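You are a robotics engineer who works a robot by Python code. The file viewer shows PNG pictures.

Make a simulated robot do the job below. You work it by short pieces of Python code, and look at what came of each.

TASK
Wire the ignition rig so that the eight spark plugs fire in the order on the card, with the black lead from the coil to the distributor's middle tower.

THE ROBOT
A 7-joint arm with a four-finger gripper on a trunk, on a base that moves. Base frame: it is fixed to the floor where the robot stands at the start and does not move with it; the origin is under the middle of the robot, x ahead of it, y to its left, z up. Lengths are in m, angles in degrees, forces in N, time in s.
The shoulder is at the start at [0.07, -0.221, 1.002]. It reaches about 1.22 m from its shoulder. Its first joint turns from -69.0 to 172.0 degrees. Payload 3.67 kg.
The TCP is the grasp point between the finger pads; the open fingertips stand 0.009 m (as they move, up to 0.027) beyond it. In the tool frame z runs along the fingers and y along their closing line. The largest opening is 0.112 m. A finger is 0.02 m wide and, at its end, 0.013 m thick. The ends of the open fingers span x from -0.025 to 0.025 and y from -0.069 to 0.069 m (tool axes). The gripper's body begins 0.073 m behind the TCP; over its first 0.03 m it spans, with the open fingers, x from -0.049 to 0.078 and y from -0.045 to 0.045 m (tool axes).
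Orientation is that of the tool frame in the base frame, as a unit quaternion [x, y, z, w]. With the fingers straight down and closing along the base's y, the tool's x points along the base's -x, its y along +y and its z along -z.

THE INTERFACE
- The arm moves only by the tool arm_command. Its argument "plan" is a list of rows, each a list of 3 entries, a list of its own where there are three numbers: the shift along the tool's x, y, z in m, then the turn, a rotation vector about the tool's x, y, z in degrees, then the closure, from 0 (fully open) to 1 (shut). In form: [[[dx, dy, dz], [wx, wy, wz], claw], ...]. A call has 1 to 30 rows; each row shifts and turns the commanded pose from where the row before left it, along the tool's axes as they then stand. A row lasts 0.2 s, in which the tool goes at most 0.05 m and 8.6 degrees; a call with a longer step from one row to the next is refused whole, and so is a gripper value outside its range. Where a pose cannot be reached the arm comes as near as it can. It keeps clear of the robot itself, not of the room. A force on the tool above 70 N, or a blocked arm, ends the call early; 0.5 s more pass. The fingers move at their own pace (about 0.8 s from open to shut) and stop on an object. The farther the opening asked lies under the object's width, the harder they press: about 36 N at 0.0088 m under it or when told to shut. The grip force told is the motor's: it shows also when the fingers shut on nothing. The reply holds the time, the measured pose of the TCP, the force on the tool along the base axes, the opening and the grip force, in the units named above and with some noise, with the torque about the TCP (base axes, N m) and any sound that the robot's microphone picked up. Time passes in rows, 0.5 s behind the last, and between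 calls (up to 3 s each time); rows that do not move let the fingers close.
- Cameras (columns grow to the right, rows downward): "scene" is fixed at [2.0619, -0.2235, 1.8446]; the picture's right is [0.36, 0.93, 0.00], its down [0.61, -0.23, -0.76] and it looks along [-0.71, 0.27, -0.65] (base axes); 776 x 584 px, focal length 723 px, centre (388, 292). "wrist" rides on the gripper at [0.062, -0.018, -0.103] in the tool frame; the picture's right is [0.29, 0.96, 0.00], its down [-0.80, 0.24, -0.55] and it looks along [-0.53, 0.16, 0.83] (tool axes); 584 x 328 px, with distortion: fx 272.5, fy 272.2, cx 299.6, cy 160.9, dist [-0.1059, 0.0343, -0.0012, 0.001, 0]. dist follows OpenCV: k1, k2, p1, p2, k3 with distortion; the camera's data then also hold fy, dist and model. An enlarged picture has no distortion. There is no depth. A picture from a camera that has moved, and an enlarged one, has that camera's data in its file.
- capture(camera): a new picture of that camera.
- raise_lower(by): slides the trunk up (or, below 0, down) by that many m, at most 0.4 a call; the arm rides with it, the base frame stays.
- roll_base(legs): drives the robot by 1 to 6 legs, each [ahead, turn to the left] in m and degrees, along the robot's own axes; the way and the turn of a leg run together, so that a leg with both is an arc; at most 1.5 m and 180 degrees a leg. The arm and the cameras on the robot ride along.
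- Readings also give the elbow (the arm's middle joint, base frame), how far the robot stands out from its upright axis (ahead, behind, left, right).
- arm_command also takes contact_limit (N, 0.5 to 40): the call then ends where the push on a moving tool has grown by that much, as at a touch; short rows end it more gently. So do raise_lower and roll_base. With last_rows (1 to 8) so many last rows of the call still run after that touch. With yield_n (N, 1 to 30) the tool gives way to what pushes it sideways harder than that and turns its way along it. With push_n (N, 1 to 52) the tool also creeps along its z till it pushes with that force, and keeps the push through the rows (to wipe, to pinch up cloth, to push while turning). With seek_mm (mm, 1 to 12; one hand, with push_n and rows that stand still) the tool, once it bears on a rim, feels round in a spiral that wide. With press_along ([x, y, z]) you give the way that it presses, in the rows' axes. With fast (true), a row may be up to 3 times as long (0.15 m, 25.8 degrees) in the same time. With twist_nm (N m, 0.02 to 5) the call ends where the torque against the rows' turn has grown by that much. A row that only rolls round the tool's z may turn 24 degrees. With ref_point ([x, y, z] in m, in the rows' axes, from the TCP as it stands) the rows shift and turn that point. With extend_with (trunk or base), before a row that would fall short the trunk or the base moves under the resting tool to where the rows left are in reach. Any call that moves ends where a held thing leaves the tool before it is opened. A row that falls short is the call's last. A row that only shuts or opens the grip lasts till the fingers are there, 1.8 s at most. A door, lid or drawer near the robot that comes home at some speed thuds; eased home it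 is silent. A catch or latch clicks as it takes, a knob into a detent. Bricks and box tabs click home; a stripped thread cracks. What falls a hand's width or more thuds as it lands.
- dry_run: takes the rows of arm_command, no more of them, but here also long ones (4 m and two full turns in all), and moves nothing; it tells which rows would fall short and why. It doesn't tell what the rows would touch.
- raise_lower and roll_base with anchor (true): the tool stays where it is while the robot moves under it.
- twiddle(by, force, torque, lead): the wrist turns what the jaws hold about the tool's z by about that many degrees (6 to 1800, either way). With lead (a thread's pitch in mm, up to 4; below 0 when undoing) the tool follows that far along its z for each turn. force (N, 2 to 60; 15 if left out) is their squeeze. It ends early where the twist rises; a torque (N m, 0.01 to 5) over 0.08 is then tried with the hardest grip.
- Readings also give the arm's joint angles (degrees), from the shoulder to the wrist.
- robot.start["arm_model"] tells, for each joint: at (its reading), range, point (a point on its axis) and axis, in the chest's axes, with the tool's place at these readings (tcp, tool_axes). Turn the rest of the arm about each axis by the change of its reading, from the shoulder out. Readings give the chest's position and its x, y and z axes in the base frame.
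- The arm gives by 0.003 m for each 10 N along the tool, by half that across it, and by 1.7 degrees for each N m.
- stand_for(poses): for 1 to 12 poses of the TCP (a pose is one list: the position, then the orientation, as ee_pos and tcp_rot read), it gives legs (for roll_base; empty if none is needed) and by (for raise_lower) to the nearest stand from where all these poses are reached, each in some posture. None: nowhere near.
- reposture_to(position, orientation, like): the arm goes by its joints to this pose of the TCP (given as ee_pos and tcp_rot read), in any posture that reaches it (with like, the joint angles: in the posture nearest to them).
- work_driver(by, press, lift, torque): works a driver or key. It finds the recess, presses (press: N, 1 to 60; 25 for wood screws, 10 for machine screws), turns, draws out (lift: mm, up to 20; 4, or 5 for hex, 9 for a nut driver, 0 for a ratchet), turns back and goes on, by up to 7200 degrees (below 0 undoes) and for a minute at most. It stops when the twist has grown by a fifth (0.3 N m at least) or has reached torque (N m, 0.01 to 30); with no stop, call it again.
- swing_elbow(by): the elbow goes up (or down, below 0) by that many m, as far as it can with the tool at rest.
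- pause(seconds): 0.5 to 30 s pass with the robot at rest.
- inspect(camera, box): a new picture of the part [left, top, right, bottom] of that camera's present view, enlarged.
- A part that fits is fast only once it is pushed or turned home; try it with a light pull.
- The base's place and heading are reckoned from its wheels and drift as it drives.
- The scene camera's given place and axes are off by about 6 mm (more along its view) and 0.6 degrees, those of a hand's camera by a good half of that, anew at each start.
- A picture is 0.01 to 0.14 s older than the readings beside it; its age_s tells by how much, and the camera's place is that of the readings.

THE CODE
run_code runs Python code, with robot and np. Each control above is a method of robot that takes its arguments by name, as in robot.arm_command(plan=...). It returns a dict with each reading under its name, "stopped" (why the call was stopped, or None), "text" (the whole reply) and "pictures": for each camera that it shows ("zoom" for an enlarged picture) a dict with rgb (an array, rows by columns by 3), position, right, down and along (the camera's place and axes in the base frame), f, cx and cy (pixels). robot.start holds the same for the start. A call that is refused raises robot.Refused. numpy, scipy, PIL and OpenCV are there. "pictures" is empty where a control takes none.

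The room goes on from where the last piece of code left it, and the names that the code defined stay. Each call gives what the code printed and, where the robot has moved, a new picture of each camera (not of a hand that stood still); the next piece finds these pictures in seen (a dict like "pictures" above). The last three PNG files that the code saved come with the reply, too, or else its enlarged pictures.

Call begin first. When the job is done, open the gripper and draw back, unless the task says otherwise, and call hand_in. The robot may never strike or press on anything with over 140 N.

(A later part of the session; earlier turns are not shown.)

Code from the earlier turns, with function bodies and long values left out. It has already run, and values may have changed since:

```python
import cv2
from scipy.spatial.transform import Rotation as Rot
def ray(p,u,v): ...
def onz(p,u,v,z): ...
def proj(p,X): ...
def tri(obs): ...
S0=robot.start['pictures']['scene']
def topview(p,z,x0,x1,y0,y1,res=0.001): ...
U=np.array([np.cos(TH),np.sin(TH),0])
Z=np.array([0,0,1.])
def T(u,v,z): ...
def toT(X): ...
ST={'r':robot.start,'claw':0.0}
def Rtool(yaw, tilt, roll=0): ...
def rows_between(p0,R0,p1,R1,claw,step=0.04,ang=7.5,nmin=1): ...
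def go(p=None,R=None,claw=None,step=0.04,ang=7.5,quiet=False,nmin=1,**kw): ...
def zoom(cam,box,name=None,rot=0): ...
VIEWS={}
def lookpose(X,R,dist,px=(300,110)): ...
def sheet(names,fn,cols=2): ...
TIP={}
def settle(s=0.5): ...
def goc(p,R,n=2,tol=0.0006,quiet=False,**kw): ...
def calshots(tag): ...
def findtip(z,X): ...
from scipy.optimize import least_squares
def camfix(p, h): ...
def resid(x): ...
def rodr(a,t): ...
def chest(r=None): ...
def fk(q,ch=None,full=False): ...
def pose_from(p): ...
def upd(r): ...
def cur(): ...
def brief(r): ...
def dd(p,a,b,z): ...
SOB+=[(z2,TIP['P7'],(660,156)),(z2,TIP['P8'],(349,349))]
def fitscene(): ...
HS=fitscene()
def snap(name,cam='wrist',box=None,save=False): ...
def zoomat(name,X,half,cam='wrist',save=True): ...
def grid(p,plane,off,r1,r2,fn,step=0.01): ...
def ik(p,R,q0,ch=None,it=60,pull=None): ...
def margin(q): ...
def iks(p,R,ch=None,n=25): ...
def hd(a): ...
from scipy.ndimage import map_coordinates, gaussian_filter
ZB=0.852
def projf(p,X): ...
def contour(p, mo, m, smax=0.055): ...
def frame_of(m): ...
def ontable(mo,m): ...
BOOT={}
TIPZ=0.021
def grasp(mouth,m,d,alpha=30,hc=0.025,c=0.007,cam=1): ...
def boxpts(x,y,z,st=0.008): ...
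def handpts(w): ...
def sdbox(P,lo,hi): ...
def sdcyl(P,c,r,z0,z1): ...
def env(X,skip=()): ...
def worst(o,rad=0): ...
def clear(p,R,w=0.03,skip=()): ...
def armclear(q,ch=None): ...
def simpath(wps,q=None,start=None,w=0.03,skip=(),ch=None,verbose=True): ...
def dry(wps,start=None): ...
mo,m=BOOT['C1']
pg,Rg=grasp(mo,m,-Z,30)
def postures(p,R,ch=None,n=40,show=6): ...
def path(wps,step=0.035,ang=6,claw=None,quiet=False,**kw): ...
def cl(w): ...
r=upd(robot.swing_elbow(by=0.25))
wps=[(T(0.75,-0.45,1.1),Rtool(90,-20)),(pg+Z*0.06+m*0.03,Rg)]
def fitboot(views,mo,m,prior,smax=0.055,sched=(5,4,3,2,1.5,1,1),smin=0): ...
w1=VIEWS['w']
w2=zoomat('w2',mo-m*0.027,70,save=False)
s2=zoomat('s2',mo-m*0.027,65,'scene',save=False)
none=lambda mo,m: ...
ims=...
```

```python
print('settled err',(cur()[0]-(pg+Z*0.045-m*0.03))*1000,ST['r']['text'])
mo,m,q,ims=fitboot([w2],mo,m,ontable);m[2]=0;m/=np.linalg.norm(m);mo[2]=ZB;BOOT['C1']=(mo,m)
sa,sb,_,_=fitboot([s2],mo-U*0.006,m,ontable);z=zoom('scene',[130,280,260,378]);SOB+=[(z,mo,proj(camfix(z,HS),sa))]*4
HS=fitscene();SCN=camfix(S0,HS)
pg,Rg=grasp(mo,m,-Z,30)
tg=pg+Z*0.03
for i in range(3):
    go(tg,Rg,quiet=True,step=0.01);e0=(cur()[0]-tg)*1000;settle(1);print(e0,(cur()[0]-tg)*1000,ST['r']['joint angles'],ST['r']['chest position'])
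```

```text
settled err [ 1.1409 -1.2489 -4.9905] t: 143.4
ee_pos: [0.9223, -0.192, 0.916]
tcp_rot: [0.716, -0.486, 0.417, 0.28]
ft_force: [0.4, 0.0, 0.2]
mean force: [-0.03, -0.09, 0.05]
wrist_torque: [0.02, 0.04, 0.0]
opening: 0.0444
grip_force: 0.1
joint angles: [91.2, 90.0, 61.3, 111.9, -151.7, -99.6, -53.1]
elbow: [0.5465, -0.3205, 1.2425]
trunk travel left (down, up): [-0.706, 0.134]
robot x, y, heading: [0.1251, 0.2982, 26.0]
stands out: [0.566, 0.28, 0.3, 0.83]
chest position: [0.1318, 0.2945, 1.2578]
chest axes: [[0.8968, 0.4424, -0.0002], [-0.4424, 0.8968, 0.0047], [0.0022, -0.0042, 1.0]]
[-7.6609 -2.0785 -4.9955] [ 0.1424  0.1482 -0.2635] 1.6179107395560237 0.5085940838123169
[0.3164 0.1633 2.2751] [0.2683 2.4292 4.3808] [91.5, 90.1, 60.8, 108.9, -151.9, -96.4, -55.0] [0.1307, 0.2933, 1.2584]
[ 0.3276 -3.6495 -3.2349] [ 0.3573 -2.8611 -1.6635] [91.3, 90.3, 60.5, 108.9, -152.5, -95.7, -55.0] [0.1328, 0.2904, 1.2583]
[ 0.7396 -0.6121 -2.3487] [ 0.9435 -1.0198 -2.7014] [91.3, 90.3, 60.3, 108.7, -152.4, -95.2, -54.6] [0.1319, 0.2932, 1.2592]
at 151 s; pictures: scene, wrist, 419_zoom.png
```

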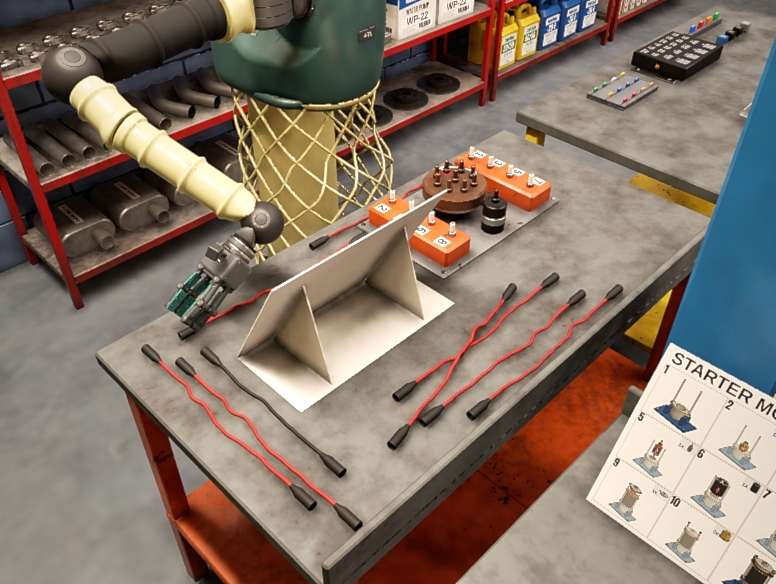

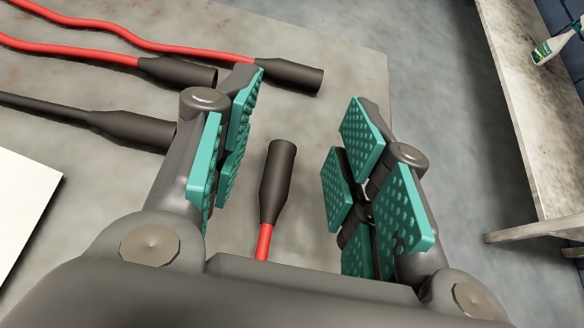

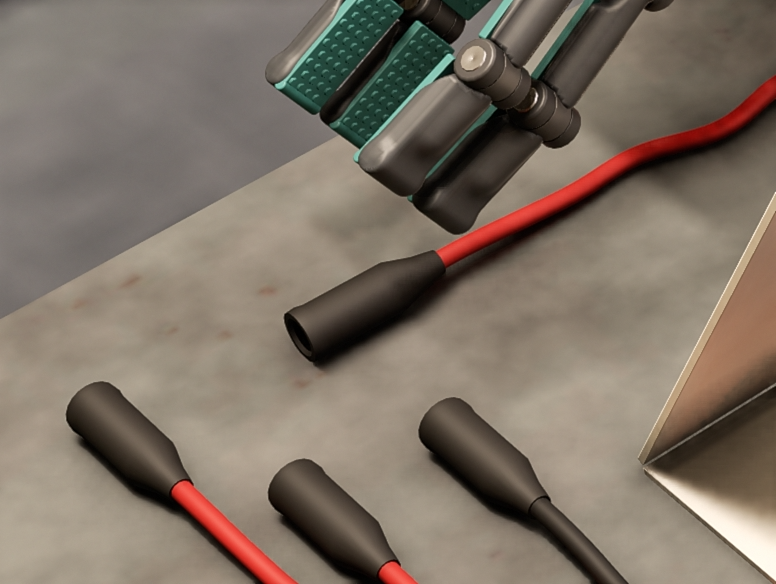

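```python
for i in range(10):
    r=settle(0.5);print(r['t'],(cur()[0]-tg)*1000,r['chest position'],r['chest axes'][2],r['joint angles'])
```

```text
151.1 [ 0.8528 -0.9363 -2.3914] [0.1326, 0.2927, 1.259] [0.0029, -0.0055, 1.0] [91.3, 90.3, 60.4, 108.9, -152.5, -95.4, -54.6]
151.6 [ 0.7751 -0.6659 -2.0731] [0.1325, 0.2928, 1.259] [0.0028, -0.0054, 1.0] [91.3, 90.3, 60.4, 108.9, -152.5, -95.4, -54.6]
152.1 [ 0.7755 -0.5761 -2.1673] [0.1315, 0.2946, 1.2588] [0.0025, -0.0047, 1.0] [91.3, 90.3, 60.3, 108.8, -152.5, -95.3, -54.6]
152.7 [ 0.7664 -0.6575 -2.3785] [0.1311, 0.2941, 1.2576] [0.0023, -0.0043, 1.0] [91.3, 90.3, 60.3, 108.7, -152.4, -95.2, -54.6]
153.2 [ 0.8529 -0.8538 -2.4814] [0.1312, 0.294, 1.2576] [0.0024, -0.0044, 1.0] [91.3, 90.3, 60.3, 108.7, -152.4, -95.2, -54.6]
153.7 [ 0.8483 -0.8434 -2.4876] [0.1316, 0.293, 1.2585] [0.0026, -0.0048, 1.0] [91.3, 90.3, 60.3, 108.8, -152.4, -95.2, -54.6]
154.2 [ 0.8634 -0.8465 -2.3849] [0.1318, 0.2926, 1.2586] [0.0027, -0.005, 1.0] [91.3, 90.3, 60.3, 108.8, -152.5, -95.3, -54.6]
154.7 [ 0.7664 -0.6575 -2.2785] [0.1317, 0.2927, 1.2586] [0.0026, -0.0049, 1.0] [91.3, 90.3, 60.3, 108.8, -152.5, -95.3, -54.6]
155.2 [ 0.7662 -0.6576 -2.2784] [0.1316, 0.293, 1.2585] [0.0025, -0.0047, 1.0] [91.3, 90.3, 60.3, 108.8, -152.5, -95.3, -54.6]
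155.7 [ 0.7574 -0.7538 -2.3811] [0.1315, 0.2932, 1.2585] [0.0024, -0.0045, 1.0] [91.3, 90.3, 60.3, 108.7, -152.4, -95.2, -54.6]
at 156 s; pictures: scene, wrist
```

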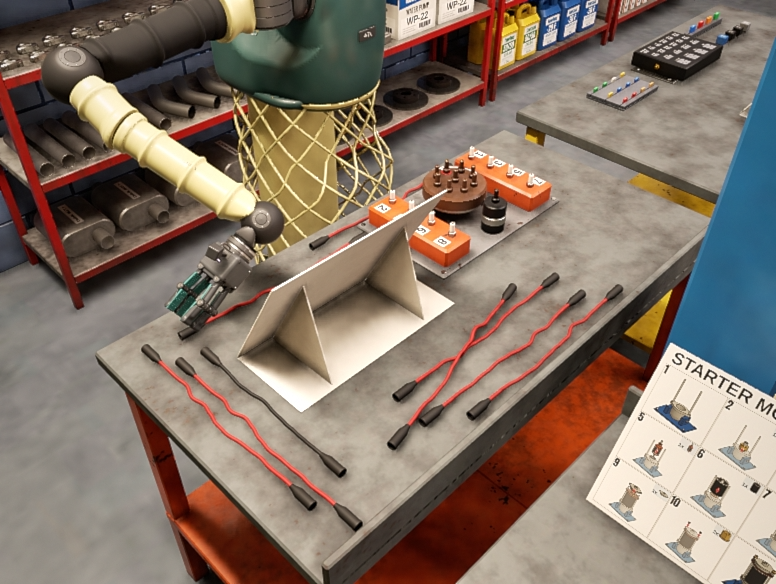

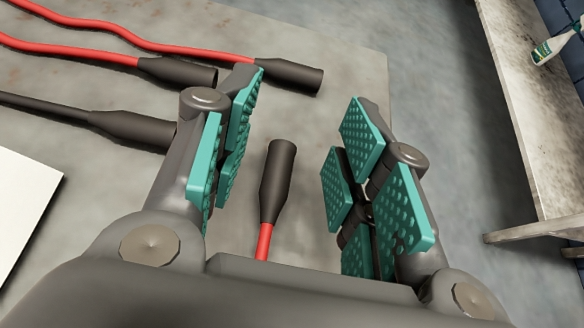

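```python
def corner():
    p,R=cur();return p+R@np.array([-0.025,0,TIPZ])
def shift(dw,step=0.004,claw=None,extra=0,**kw):
    if claw is not None: ST['claw']=claw
    p,R=cur();dw=np.array(dw,float);n=max(1,int(np.ceil(np.linalg.norm(dw)/step)))
    rows=[[(R.T@dw/n).tolist(),[0,0,0],ST['claw']]]*n+[[[0,0,0],[0,0,0],ST['claw']]]*extra
    return upd(robot.arm_command(plan=rows,**kw))
go(pg+Z*0.014,Rg,claw=cl(0.036),step=0.008);settle(1);print(toT(corner()))
r=shift(-Z*0.022,step=0.0015,contact_limit=3);print(r['text']);print(toT(corner()))
r=settle(1);print(toT(corner()),r['mean force'],toT(mo))
zoomat('s',mo-m*0.027,65,'scene');
```

```text
t 157.2 T [ 0.77   -0.5802  0.8902] F [0.5, 0.4, -1.2] op 0.0356 gf 0.0 q [90.6, 88.9, 59.3, 107.9, -152.0, -95.3, -52.8] stop None []
   err mm [ 1.3313  2.1336 -0.997 ] deg 0.29
[ 0.7699 -0.5857  0.8581]
t: 161.3
ee_pos: [0.9373, -0.2112, 0.8758]
tcp_rot: [0.719, -0.483, 0.415, 0.28]
ft_force: [0.6, 0.2, 0.6]
wrist_torque: [-0.01, -0.04, -0.04]
opening: 0.0356
grip_force: 0.1
joint angles: [89.7, 87.9, 58.0, 106.7, -151.9, -94.0, -50.9]
elbow: [0.5641, -0.3072, 1.2404]
joints allow a turn about the tool's z of: [220.0, -120.0]
trunk travel left (down, up): [-0.706, 0.134]
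robot x, y, heading: [0.1251, 0.2982, 26.0]
stands out: [0.57, 0.28, 0.3, 0.854]
chest position: [0.1298, 0.2969, 1.2577]
chest axes: [[0.8968, 0.4424, -0.0002], [-0.4424, 0.8968, 0.0019], [0.001, -0.0017, 1.0]]
stopped in row 13: the force on the tool changed by as much as was asked; the commanded pose now lies on the row's line, as far along as the tool got
[ 0.7679 -0.5849  0.8437]
[ 0.7679 -0.585   0.8437] [0.22, 0.54, 2.55] [ 0.767  -0.6122  0.852 ]
at 162 s; pictures: scene, wrist, s.png
```

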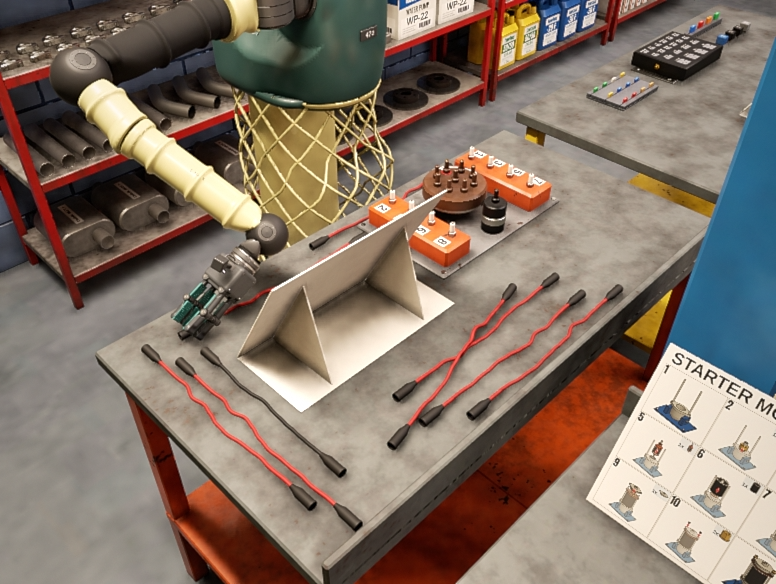

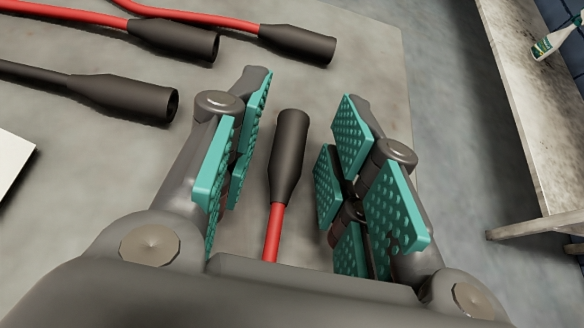

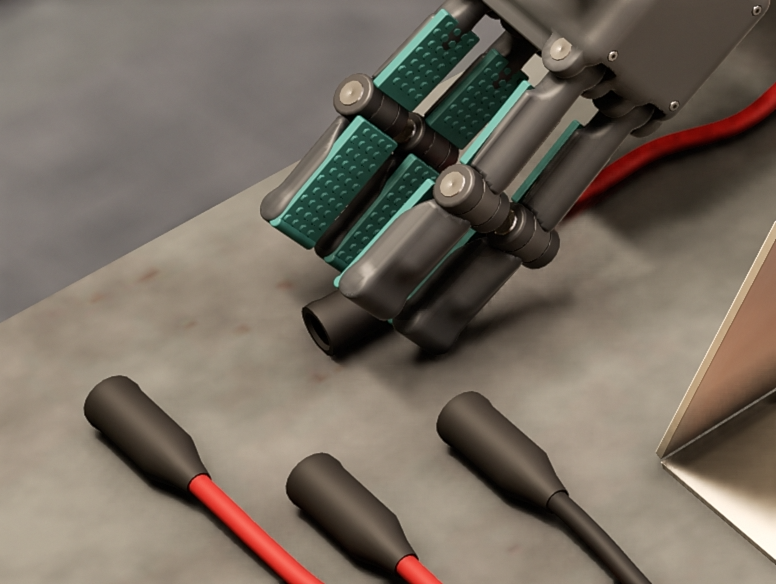

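```python
r=shift(Z*0.0012+m*0.002,extra=1);print(toT(corner()),r['ft_force'])
def grip(c):
    ST['claw']=c;return upd(robot.arm_command(plan=[[[0,0,0],[0,0,0],c]]))
r=grip(1.0);brief(r);r=settle(0.5);print(r['mean force'],toT(corner()))
r=shift(Z*0.05,step=0.01);settle(0.7);brief(r)
s=zoomat('s',corner(),65,'scene');w=zoomat('w',corner()+m*0.005,70)
```

```text
[ 0.7682 -0.5877  0.844 ] [0.3, 1.0, 1.4]
t 164.3 T [ 0.7682 -0.5822  0.8772] F [0.4, -0.1, -0.3] op 0.018 gf 35.8 q [90.0, 88.2, 58.1, 106.8, -152.3, -94.1, -51.0] stop None []
[-0.02, 0.02, 0.49] [ 0.7681 -0.588   0.8454]
t 166.9 T [ 0.77   -0.5808  0.9258] F [-0.7, -0.3, -0.1] op 0.018 gf 35.7 q [93.6, 91.0, 60.4, 109.4, -152.3, -97.1, -56.4] stop None []
at 168 s; pictures: scene, wrist, s.png, w.png
```

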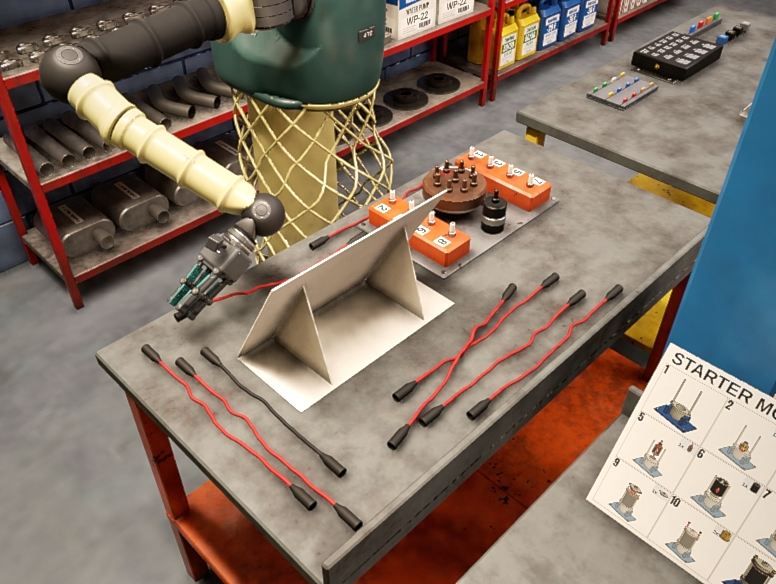

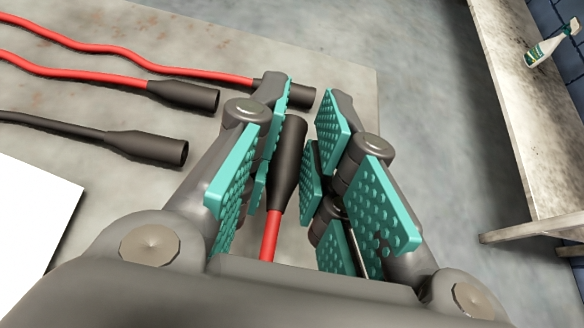

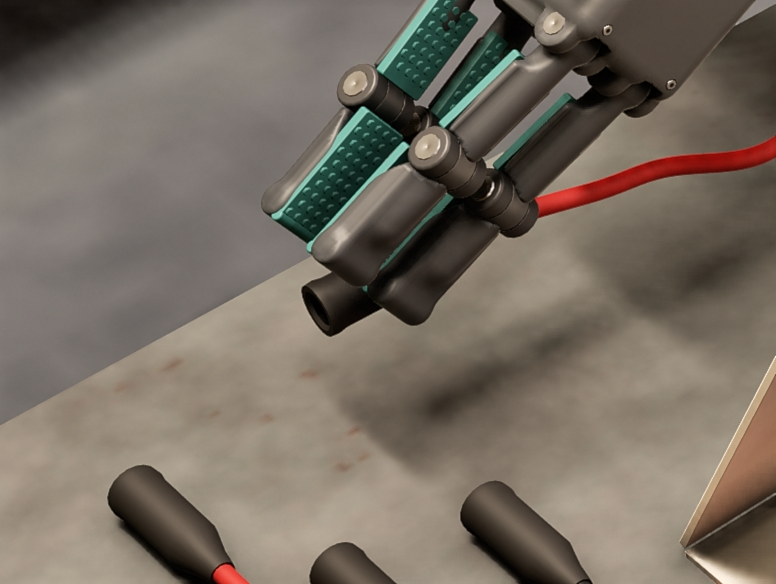

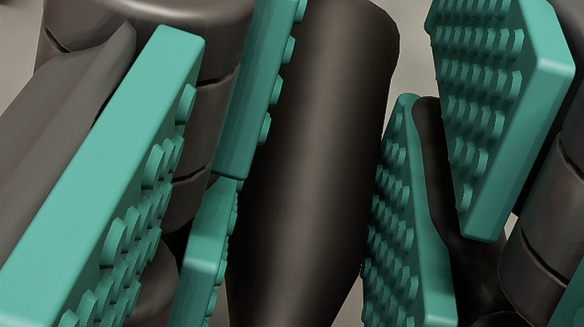

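```python
p0,R0=cur()
INH=(Rg.T@(mo-pg),Rg.T@m);print(INH)
wps=[(T(0.76,-0.5,1.05),Rg),(T(0.76,-0.35,1.15),Rtool(90,-45)),(T(0.76,-0.2,1.25),Rtool(70,-20)),(T(0.80,-0.12,1.3),Rtool(45,0)),(T(0.85,-0.1,1.3),Rtool(0,30))]
simpath(wps);dry(wps)
```

```text
(array([-0.0064,  0.    ,  0.0392]), array([0.5  , 0.   , 0.866]))
 -> [ 0.76 -0.5   1.05] ok [ 101.   93.   68.  122. -149. -113.  -63.] [(0.0816, 'table'), (0.115, 'table'), (0.1585, 'card')]
 -> [ 0.76 -0.35  1.15] FAIL [ 141.   84.   44.  131. -118. -115.  -53.] [(0.1747, 'card'), (0.1856, 'card'), (0.2263, 'card')]
 -> [ 0.76 -0.2   1.25] FAIL [ 158.   66.   38.  126.  -72. -107.  -22.] [(0.225, 'card'), (0.2462, 'card'), (0.3001, 'card')]
 -> [ 0.8  -0.12  1.3 ] FAIL [158.  63.  43. 120. -60. -92.   3.] [(0.256, 'card'), (0.2899, 'card'), (0.3511, 'card')]
 -> [ 0.85 -0.1   1.3 ] FAIL [163.  66.  40. 130. -84. -73.  57.] [(0.2252, 'card'), (0.2958, 'card'), (0.3747, 'card')]
would fall short: row 2, 3, 4, 5, 6 (row 2: joint 3, 6 at its end (1 is at the shoulder); short by 0.103 m and 9.0 degrees; another posture of the arm reaches the last pose; with extend_with the robot looks for a place from which the rows are in reach)
at 168 s; pictures: scene, wrist
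```

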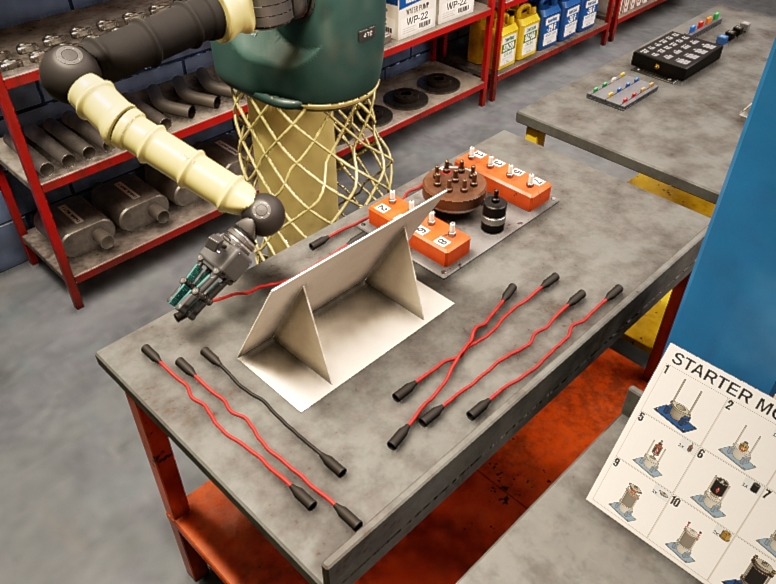

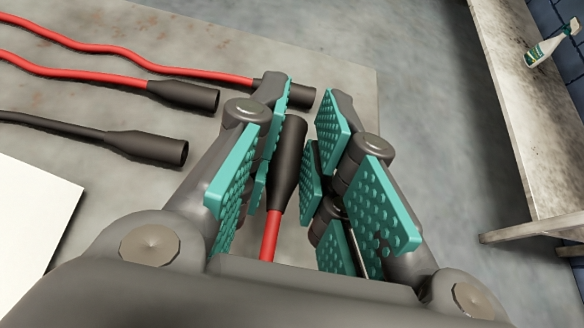

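```python
wps=[(T(0.76,-0.53,1.02),Rtool(88,-35)),(T(0.76,-0.42,1.08),Rtool(80,0))]
ok=simpath(wps)[0] and dry(wps)
if ok:
    path(wps,step=0.025,ang=5)
    r=upd(robot.swing_elbow(by=0.2));print(r['text'])
```

```text
-> [ 0.76 -0.53  1.02] ok [ 104.   98.   71.  115. -127.  -99.  -70.] [(0.0815, 'table'), (0.1278, 'card'), (0.1734, 'card')]
 -> [ 0.76 -0.42  1.08] ok [112.  99.  76. 114. -90. -99. -63.] [(0.1589, 'card'), (0.1878, 'card'), (0.2503, 'card')]
every row is in reach
t 171.5 T [ 0.7576 -0.4226  1.0806] F [-0.2, -0.1, -0.4] op 0.018 gf 35.3 q [113.4, 99.3, 75.1, 113.7, -90.1, -99.6, -63.6] stop None []
   err mm [-1.072  -3.3441  0.5804] deg 0.63 elbow [ 0.2939 -0.5216  1.2312]
t: 176.2
ee_pos: [0.8633, -0.0719, 1.083]
tcp_rot: [0.792, -0.611, -0.004, 0.004]
ft_force: [-0.1, -0.7, 0.1]
wrist_torque: [-0.06, 0.0, 0.04]
opening: 0.018
grip_force: 35.9
joint angles: [105.5, 99.3, 80.2, 113.9, -90.1, -96.6, -63.6]
elbow: [0.4777, -0.3562, 1.2539]
trunk travel left (down, up): [-0.706, 0.134]
robot x, y, heading: [0.1251, 0.2982, 26.0]
stands out: [0.544, 0.28, 0.3, 0.819]
chest position: [0.1312, 0.2942, 1.2759]
chest axes: [[0.8968, 0.4424, -0.0002], [-0.4424, 0.8968, 0.0043], [0.0021, -0.0038, 1.0]]
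at 176 s; pictures: scene, wrist
```

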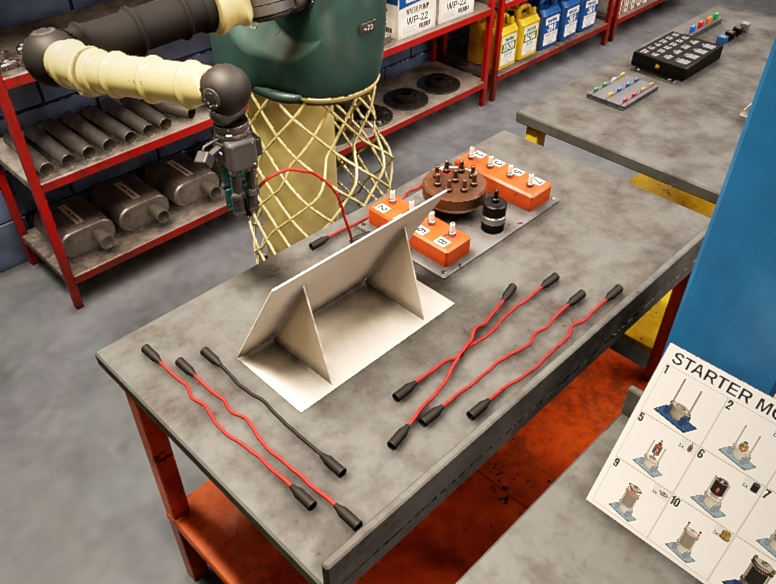

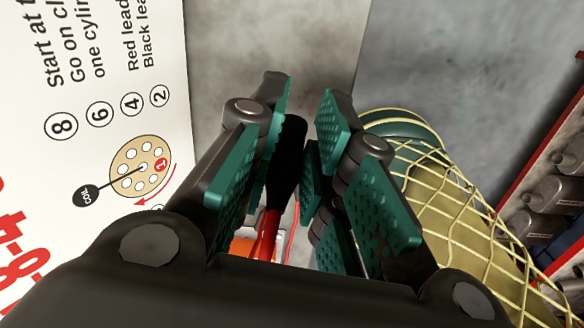

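```python
wps=[(T(0.78,-0.35,1.2),Rtool(70,15)),(T(0.80,-0.15,1.22),Rtool(45,25)),(T(0.82,0.05,1.2),Rtool(10,30))]
ok=simpath(wps)[0] and dry(wps)
if ok:
    path(wps,step=0.025,ang=5);settle(2)
    snap('s','scene',[280,0,640,270],save=True)
```

```text
-> [ 0.78 -0.35  1.2 ] ok [112.  96.  86. 113. -73. -98. -47.] [(0.1979, 'card'), (0.2352, 'card'), (0.3055, 'card')]
 -> [ 0.8  -0.15  1.22] ok [113.  88.  87. 130. -77. -80.   1.] [(0.2178, 'card'), (0.2703, 'card'), (0.3502, 'card')]
 -> [0.82 0.05 1.2 ] ok [ 112.   62.   84.  140. -102.  -81.   72.] [(0.1966, 'card'), (0.276, 'card'), (0.3748, 'card')]
every row is in reach
t 182.2 T [0.8233 0.0488 1.2005] F [0.0, 0.0, -0.8] op 0.018 gf 35.7 q [111.6, 62.6, 85.0, 139.7, -101.1, -81.0, 71.0] stop None []
   err mm [3.5285 0.2341 0.519 ] deg 0.31 elbow [ 0.5858 -0.4348  1.3659]
at 185 s; pictures: scene, wrist, s.png
```

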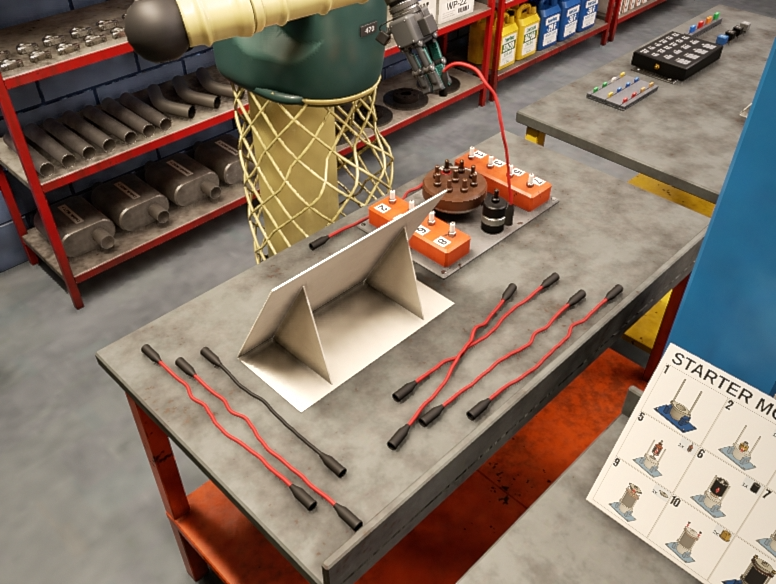

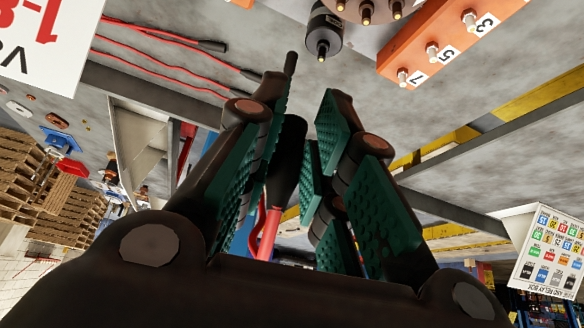

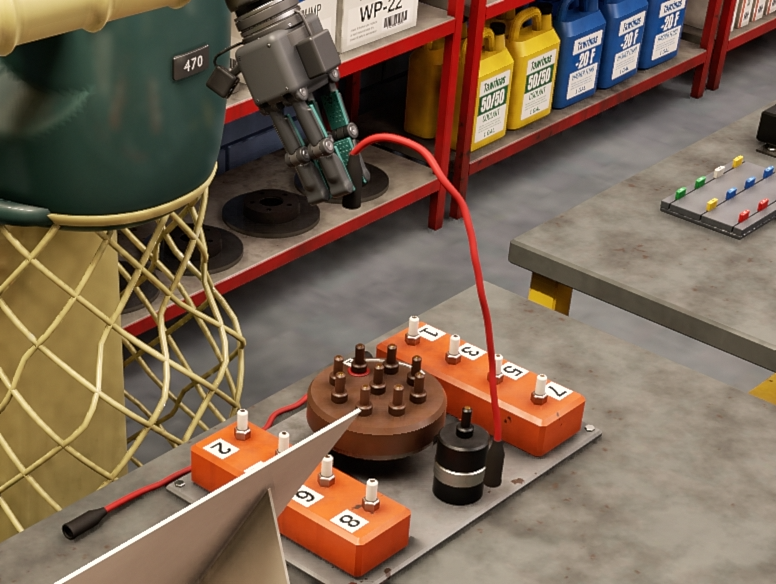

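```python
def held():
    p,R=cur();return p+R@INH[0],R@INH[1]
def inhand_prior(tp,tR,ref,wy=1.0,wc=0.0):
    def pr(mo,m):
        a=tR.T@(mo-tp);b=tR.T@m
        return np.repeat([(a[1]-ref[0][1])*1000*wy,(b[1]-ref[1][1])*30*wy,(a[0]-ref[0][0])*1000*wc,(a[2]-ref[0][2])*1000*wc,(b[0]-ref[1][0])*30*wc],4)
    return pr
mo,m=held();tp,tR=cur()
s=zoomat('s',mo,65,'scene',save=False);w=snap('w','wrist',[200,100,420,224])
for vs in ([s],[w]):
    a,b,q,ims=fitboot(vs,mo,m,inhand_prior(tp,tR,INH,0.3,0.02),smax=0.03 if vs[0] is s else 0.055);print(tR.T@(a-tp),tR.T@b,q);sheet(ims,'fit%d.png'%(vs[0] is s),1)
def toolfor(mouth,az,inh=None,m=-Z):
    a,b=inh or INH
    e=np.array([-1.,0,0]);e=e-b*(b@e);e/=np.linalg.norm(e)
    d=hd(az);d=d-m*(m@d);d/=np.linalg.norm(d)
    R=np.stack([m,d,np.cross(m,d)],1)@np.stack([b,e,np.cross(b,e)],1).T
    return mouth-R@a,R
def azscan(n,inh=None,w=0.024,azs=range(-180,180,15)):
    for az in azs:
        p,R=toolfor(TIP[n]-Z*0.022,az,inh);print(n,az,clear(p,R,w,skip=(n,)))
azscan('T4',azs=[-90,-70,-60,-45,-30,0,15,22.5,30,45,60,75,90])
```

```text
[-0.0074  0.      0.0393] [0.5522 0.001  0.8337] (0.13, 0.02, 39)
[-0.0236  0.006   0.068 ] [-0.6768  0.0017  0.7362] (0.25, 0.07, 38)
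T4 -90 ((-0.0048, 'T3'), (0.0786, 'P3'))
T4 -70 ((-0.0051, 'T3'), (0.07, 'T2'))
T4 -60 ((-0.0028, 'T3'), (0.066, 'T2'))
T4 -45 ((0.0022, 'T3'), (0.0628, 'T2'))
T4 -30 ((-0.0027, 'T3'), (0.0598, 'T1'))
T4 0 ((-0.0049, 'T3'), (0.0594, 'T1'))
T4 15 ((0.0005, 'C'), (0.0594, 'T1'))
T4 22.5 ((0.0026, 'T3'), (0.0595, 'T8'))
T4 30 ((0.0003, 'C'), (0.0595, 'T8'))
T4 45 ((-0.0051, 'T5'), (0.0595, 'T8'))
T4 60 ((-0.0047, 'T5'), (0.06, 'T7'))
T4 75 ((-0.0026, 'T5'), (0.0604, 'T7'))
T4 90 ((0.002, 'T5'), (0.0635, 'T6'))
at 185 s; pictures: fit1.png, fit0.png
```

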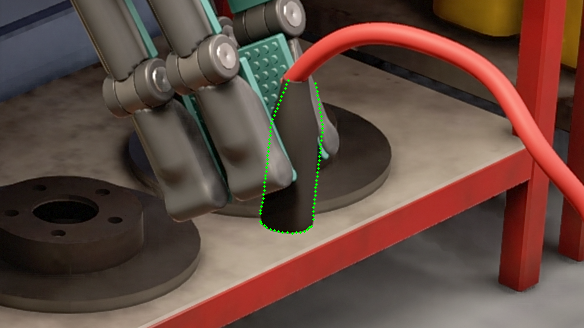

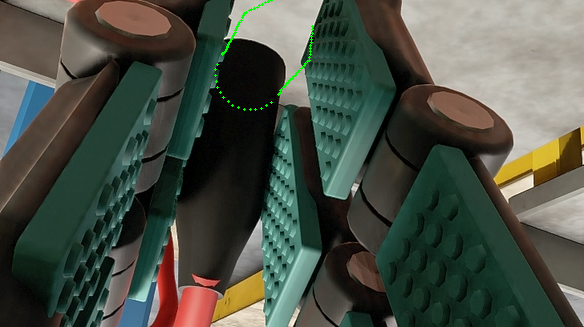

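```python
SOB_rig=SOB[:18];SOB_all=list(SOB)
SOB=SOB_rig;HS0=fitscene();SOB=SOB_all
HBOX=lambda h:[((0.005*sx if sx>0 else -0.025,min(h*sy,(h+th)*sy),z0),(0.025 if sx>0 else -0.005,max(h*sy,(h+th)*sy),z1)) for sx in (1,-1) for sy in (1,-1) for th,z0,z1 in ((0.014,-0.005,TIPZ),(0.018,-0.025,-0.005),(0.024,-0.08,-0.025))]+[((-0.028,-0.042,-0.25),(0.028,0.042,-0.076))]
def occluded(p,pts,pad=0.0012):
    if 'tp' not in p or not p.get('mask',False): return np.zeros(len(pts),bool)
    tp,tR=p['tp'],p['tR'];o=tR.T@(p['position']-tp);E=(pts-tp)@tR;dv=E-o;occ=np.zeros(len(pts),bool)
    for lo,hi in HBOX(0.009):
        lo=np.array(lo)-pad*np.array([1,0.4,1]);hi=np.array(hi)+pad*np.array([1,0.4,1])
        t0=(lo-o)/dv;t1=(hi-o)/dv;tn=np.minimum(t0,t1).max(1);tf=np.maximum(t0,t1).min(1)
        occ|=(tn<tf)&(tn<1.0)&(tf>0)
    return occ
_c0=contour
def contour(p,mo,m,smax=0.055):
    pts,uv,n,ss,sc=_c0(p,mo,m,smax);k=~occluded(p,pts)
    return pts[k],uv[k],n[k],ss[k],sc
INH=(np.array([-0.0074,0,0.0393]),np.array([np.sin(np.radians(33)),0,np.cos(np.radians(33))]))
az=22.5;n='T4'
wps=[toolfor(T(0.9,0.13,1.24),az),toolfor(T(1.0,0.18,1.2),az),toolfor(T(1.0,0.18,1.11),az),toolfor(T(0.95,0.155,1.04),az),toolfor(TIP[n]+Z*0.02,az)]
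ok=simpath(wps)[0] and dry(wps)
if ok:
    path(wps,step=0.02,ang=5);settle(2)
    snap('s','scene',[340,60,660,300],save=True)
```

```text
[ -5.3012  -6.9871 -13.0469] [-0.0246 -0.0062  0.0539] 1.000451911463187 0.2875081504801975
 -> [0.8745 0.1194 1.2689] ok [114.  54.  89. 130. -96. -77.  59.] [(0.2056, 'card'), (0.2687, 'card'), (0.3684, 'card')]
 -> [0.9745 0.1694 1.2289] ok [ 108.   45.   86.  118. -101.  -72.   56.] [(0.2357, 'coil'), (0.2651, 'card'), (0.287, 'card')]
 -> [0.9745 0.1694 1.1389] ok [ 103.   46.   82.  120. -110.  -68.   60.] [(0.1463, 'coil'), (0.2123, 'C'), (0.2396, 'card')]
 -> [0.9245 0.1444 1.0689] ok [  99.   50.   78.  128. -119.  -66.   65.] [(0.0778, 'T4'), (0.1422, 'T8'), (0.2284, 'card')]
 -> [0.8687 0.122  1.0119] ok [  94.   54.   75.  135. -128.  -66.   70.] [(0.0214, 'C'), (0.0964, 'T8'), (0.1946, 'T8')]
every row is in reach
t 190.6 T [0.8702 0.1246 1.0134] F [-0.4, -0.8, 0.1] op 0.018 gf 36.3 q [95.0, 54.2, 75.5, 135.4, -126.7, -66.3, 69.8] stop None []
   err mm [0.3124 2.9439 1.4709] deg 0.08 elbow [ 0.6621 -0.3919  1.2802]
at 193 s; pictures: scene, wrist, s.png
```

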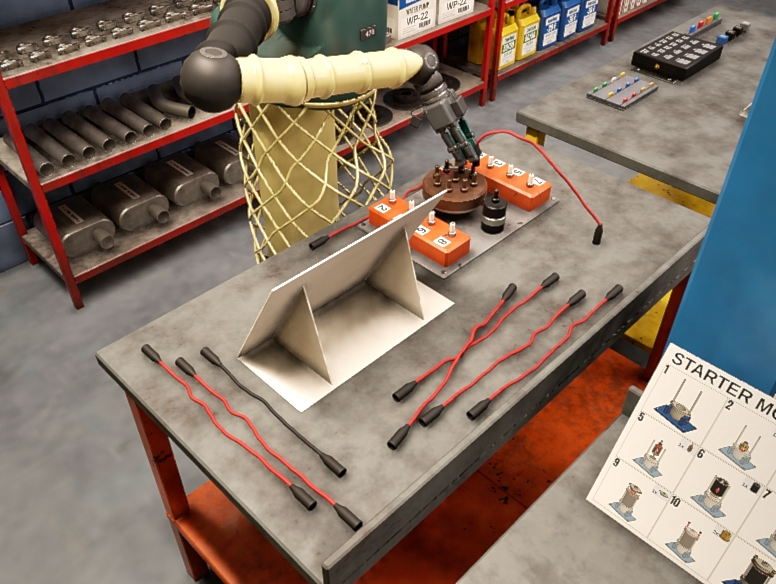

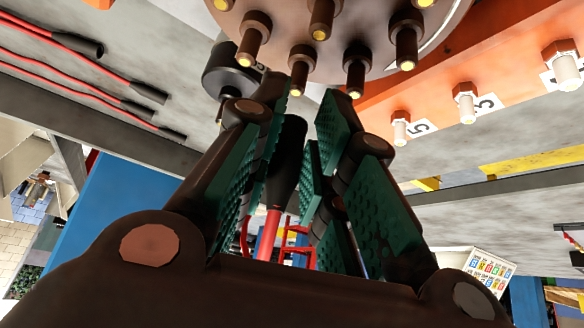

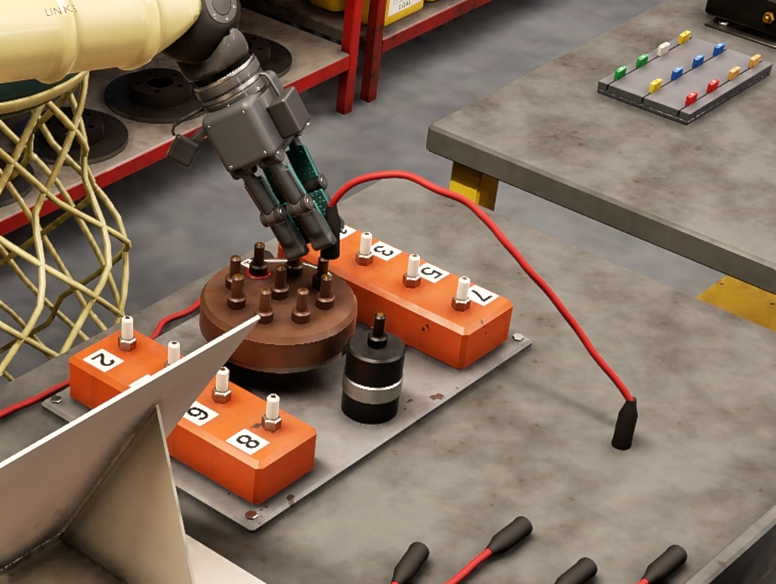

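```python
HSall=HS.copy();HS=HS0.copy();SCN=camfix(S0,HS)
def mark(im,p,X,col=(255,0,255),r=2):
    for u,v in projf(p,X): cv2.circle(im,(int(round(u)),int(round(v))),r,col,-1)
def measure(n,use='sw',upd_inh=True,sched=(3,2.5,2,1.5,1,1),fn='meas.png'):
    global INH
    settle(0.5);mo,m=held();tp,tR=cur()
    s=zoomat('s',(mo+TIP[n])/2+Z*0.008,65,'scene',save=False);s['mask']=True
    w=zoomat('w',(mo+TIP[n])/2+Z*0.012,135,save=False);w['mask']=True
    vs=[v for v,k in ((s,'s'),(w,'w')) if k in use]
    a,b,q,ims=fitboot(vs,mo,m,inhand_prior(tp,tR,(INH[0]*[1,0,1],INH[1]*[1,0,1]),0.4,0.05),sched=sched)
    print('inhand',tR.T@(a-tp)*1000,'alpha %.1f'%np.degrees(np.arctan2(*(tR.T@b)[[0,2]])),'by %.3f'%(tR.T@b)[1],q)
    if upd_inh: INH=(tR.T@(a-tp),tR.T@b)
    print('mouth-tip (u,v,z) mm',toT(a-TIP[n])*1000,'axis',toT(b))
    out=[]
    for p in (s,w):
        im=np.clip(255*(p['rgb']/255.)**0.6,0,255).astype(np.uint8).copy()
        mark(im,p,contour(p,a,b)[0],(0,255,0),1);mark(im,p,np.array(list(TIP.values())),(0,120,255),2)
        out.append(im if im.shape[0]>330 else cv2.resize(im,None,fx=1.5,fy=1.5))
    sheet(out,fn);return a,b
measure('T4','s',False);measure('T4','w',False);measure('T4')
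```

```text
inhand [-6.4767  0.0149 37.0764] alpha 30.5 by 0.003 (0.13, 0.04, 57)
mouth-tip (u,v,z) mm [-0.3547  1.6244 22.9498] axis [ 0.0384  0.02   -0.9991]
inhand [-5.6967  0.215  36.8988] alpha 32.8 by 0.008 (0.06, -0.06, 23)
mouth-tip (u,v,z) mm [-1.1252  1.5214 22.6746] axis [-0.0002  0.0094 -1.    ]
inhand [-6.197   0.3702 37.1934] alpha 30.9 by 0.012 (0.12, 0.03, 79)
mouth-tip (u,v,z) mm [-0.6522  1.8916 22.6989] axis [ 0.0287  0.0255 -0.9993]
at 194 s; pictures: scene, wrist, meas.png
```

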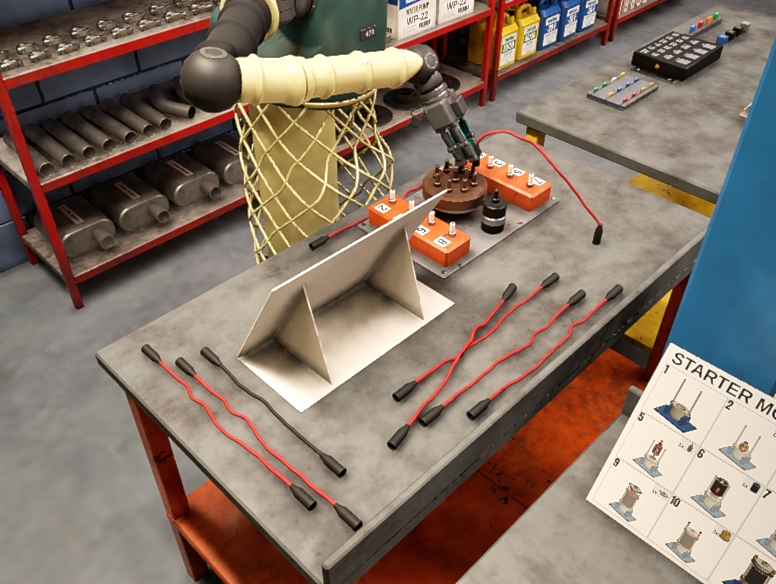

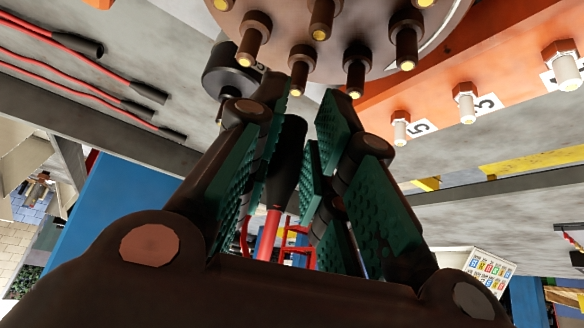

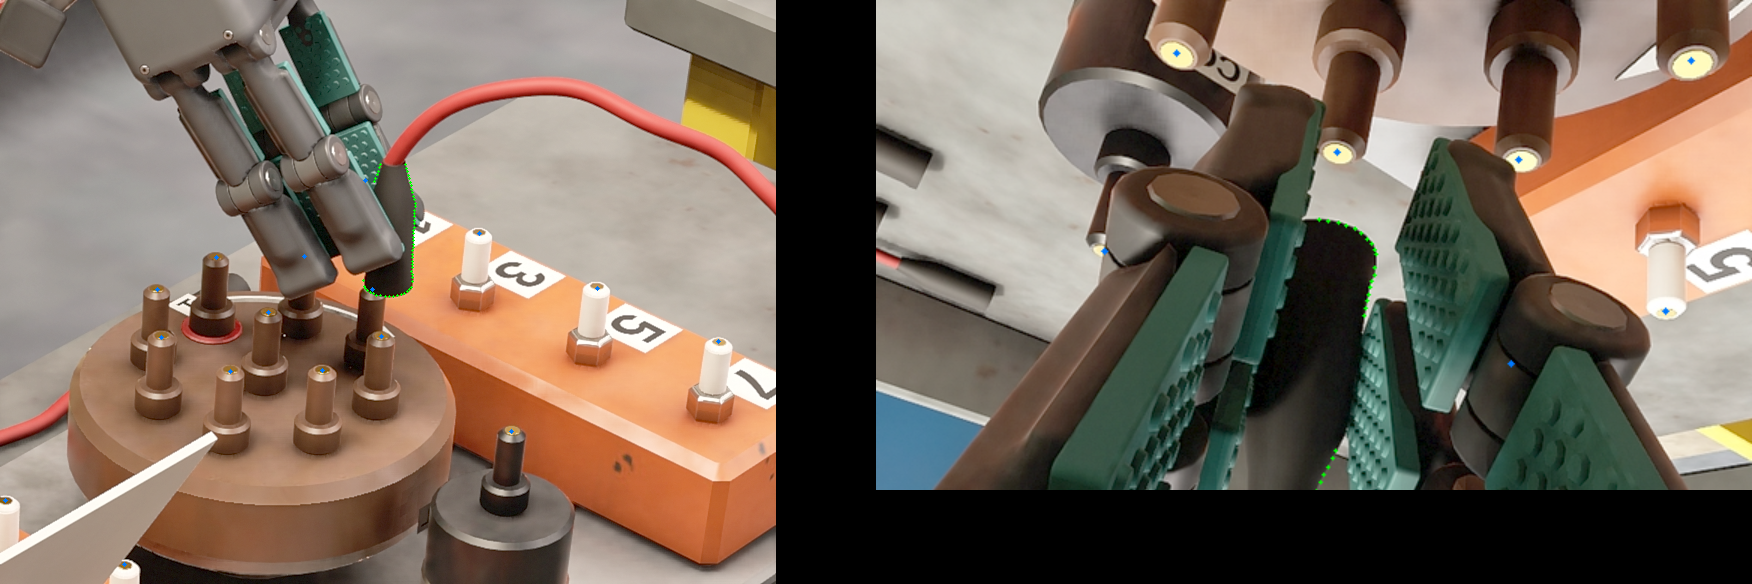

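```python
INH=(np.array([-0.0062,0.0002,0.0371]),np.array([np.sin(np.radians(30.7)),0.003,np.cos(np.radians(30.7))]))
tg,Rt=toolfor(TIP[n]+Z*0.008,az)
for i in range(5):
    p0=cur()[0];go(tg,Rt,quiet=True,step=0.004);p1=cur()[0];settle(1);p2,R2=cur()
    print('cmd',toT(tg-p0)*1000,'moved',toT(p1-p0)*1000,toT(p2-p0)*1000,'err',toT(p2-tg)*1000,'ee err',toT(np.array(ST['r']['ee_pos'])-tg)*1000,'rot',np.degrees(Rot.from_matrix(Rt.T@R2).as_rotvec()).round(2),ST['r']['joint angles'])
for i in range(3):
    p0=cur()[0];shift([0,0,0]);settle(1);p2,R2=cur();print('zero',toT(p2-p0)*1000,'err',toT(p2-tg)*1000,'ee err',toT(np.array(ST['r']['ee_pos'])-tg)*1000)
```

```text
cmd [  1.5939  -1.1317 -13.7994] moved [  1.9397  -2.5068 -15.6792] [  1.9207  -2.613  -15.7591] err [ 0.3268 -1.4813 -1.9597] ee err [-2.4652 -1.9217 -1.8043] rot [-0.02 -0.    0.05] [94.7, 53.5, 74.5, 134.0, -125.3, -66.2, 69.0]
cmd [-0.3268  1.4813  1.9597] moved [0.2328 0.2122 2.1691] [0.1957 0.108  2.1628] err [ 0.5225 -1.3732  0.2031] ee err [-1.1481 -2.4067 -0.3043] rot [-0.03 -0.14  0.12] [94.9, 53.4, 74.6, 134.0, -125.0, -66.3, 69.0]
cmd [-0.5225  1.3732 -0.2031] moved [-1.4126  0.8021 -0.3446] [-1.4096  0.7993 -0.4426] err [-0.8871 -0.5739 -0.2395] ee err [-2.0537 -1.0103 -0.9043] rot [-0.12 -0.1   0.15] [94.8, 53.4, 74.5, 134.1, -125.2, -66.4, 69.2]
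cmd [0.8871 0.5739 0.2395] moved [ 1.5369  0.9392 -0.6325] [ 1.3706  1.1428 -0.6426] err [ 0.4835  0.5688 -0.8821] ee err [ 0.6156  0.5275 -0.7043] rot [ 0.55  0.32 -0.35] [95.1, 52.8, 74.4, 133.8, -124.9, -67.0, 69.1]
cmd [-0.4835 -0.5688  0.8821] moved [-0.9215 -0.4446  2.7827] [-0.9998 -0.6444  2.7718] err [-0.5163 -0.0756  1.8896] ee err [-1.9714 -0.828   1.5957] rot [-0.1  0.1  0.2] [95.2, 53.2, 74.6, 134.0, -124.6, -66.4, 69.1]
zero [0.0035 0.0032 0.0087] err [-0.5128 -0.0723  1.8984] ee err [-1.9714 -0.828   1.5957]
zero [-0.0035 -0.0032 -0.0087] err [-0.5163 -0.0756  1.8896] ee err [-1.8803 -0.8692  1.5957]
zero [0. 0. 0.] err [-0.5163 -0.0756  1.8896] ee err [-1.8803 -0.8692  1.5957]
at 208 s; pictures: scene, wrist
```

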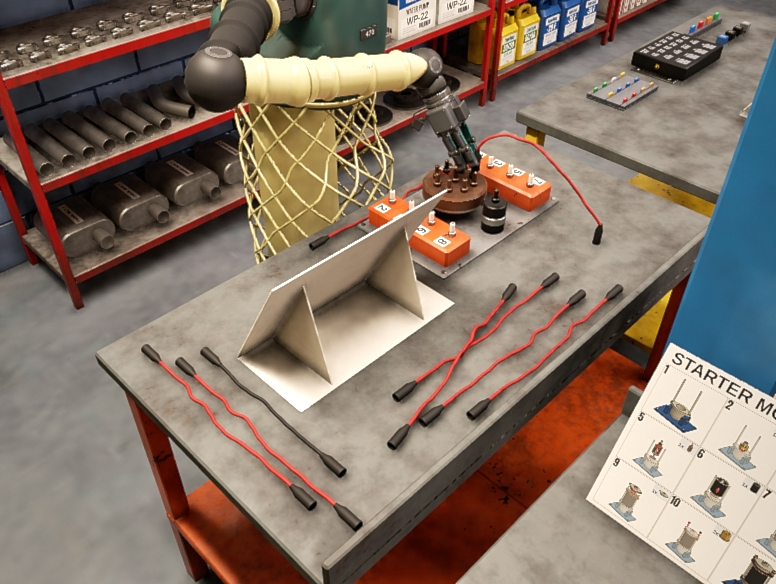

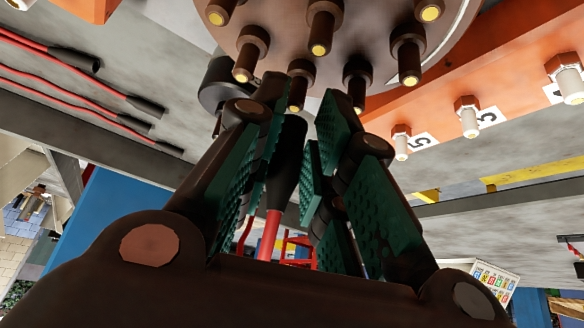

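```python
def rep(r,n):
    mo,m=held();ex=[l for l in r['text'].split('\n') if not any(l.startswith(k) for k in ('t:','ee_pos','tcp_rot','ft_force','wrist_t','opening','grip_f','joint','elbow','trunk','robot x','stands','chest','mean'))]
    print('mouth-tip',(toT(mo-TIP[n])*1000).round(1),'F',toT(r.get('mean force',r['ft_force'])).round(1),'op',r['opening'],ex)
measure('T4',upd_inh=False)
r=shift(-Z*0.020,step=0.0015,contact_limit=6,extra=2);rep(r,n)
measure('T4',upd_inh=False,fn='meas2.png');
```

```text
inhand [-7.5874  0.6583 37.4305] alpha 31.5 by 0.016 (0.12, 0.02, 83)
mouth-tip (u,v,z) mm [ 0.507   0.8855 10.2688] axis [-0.0213  0.009  -0.9997]
mouth-tip [-0.8 -1.2 -1.3] F [-1.3 -0.9  0.3] op 0.018 ["stopped in row 12: the force on the tool changed by as much as was asked; the commanded pose now lies on the row's line, as far along as the tool got"]
inhand [-7.868   0.7397 38.6133] alpha 30.9 by 0.011 (0.14, 0.02, 85)
mouth-tip (u,v,z) mm [ 1.0537  0.1485 -1.702 ] axis [-0.0062  0.0077 -1.    ]
at 212 s; pictures: scene, wrist, meas.png, meas2.png
```

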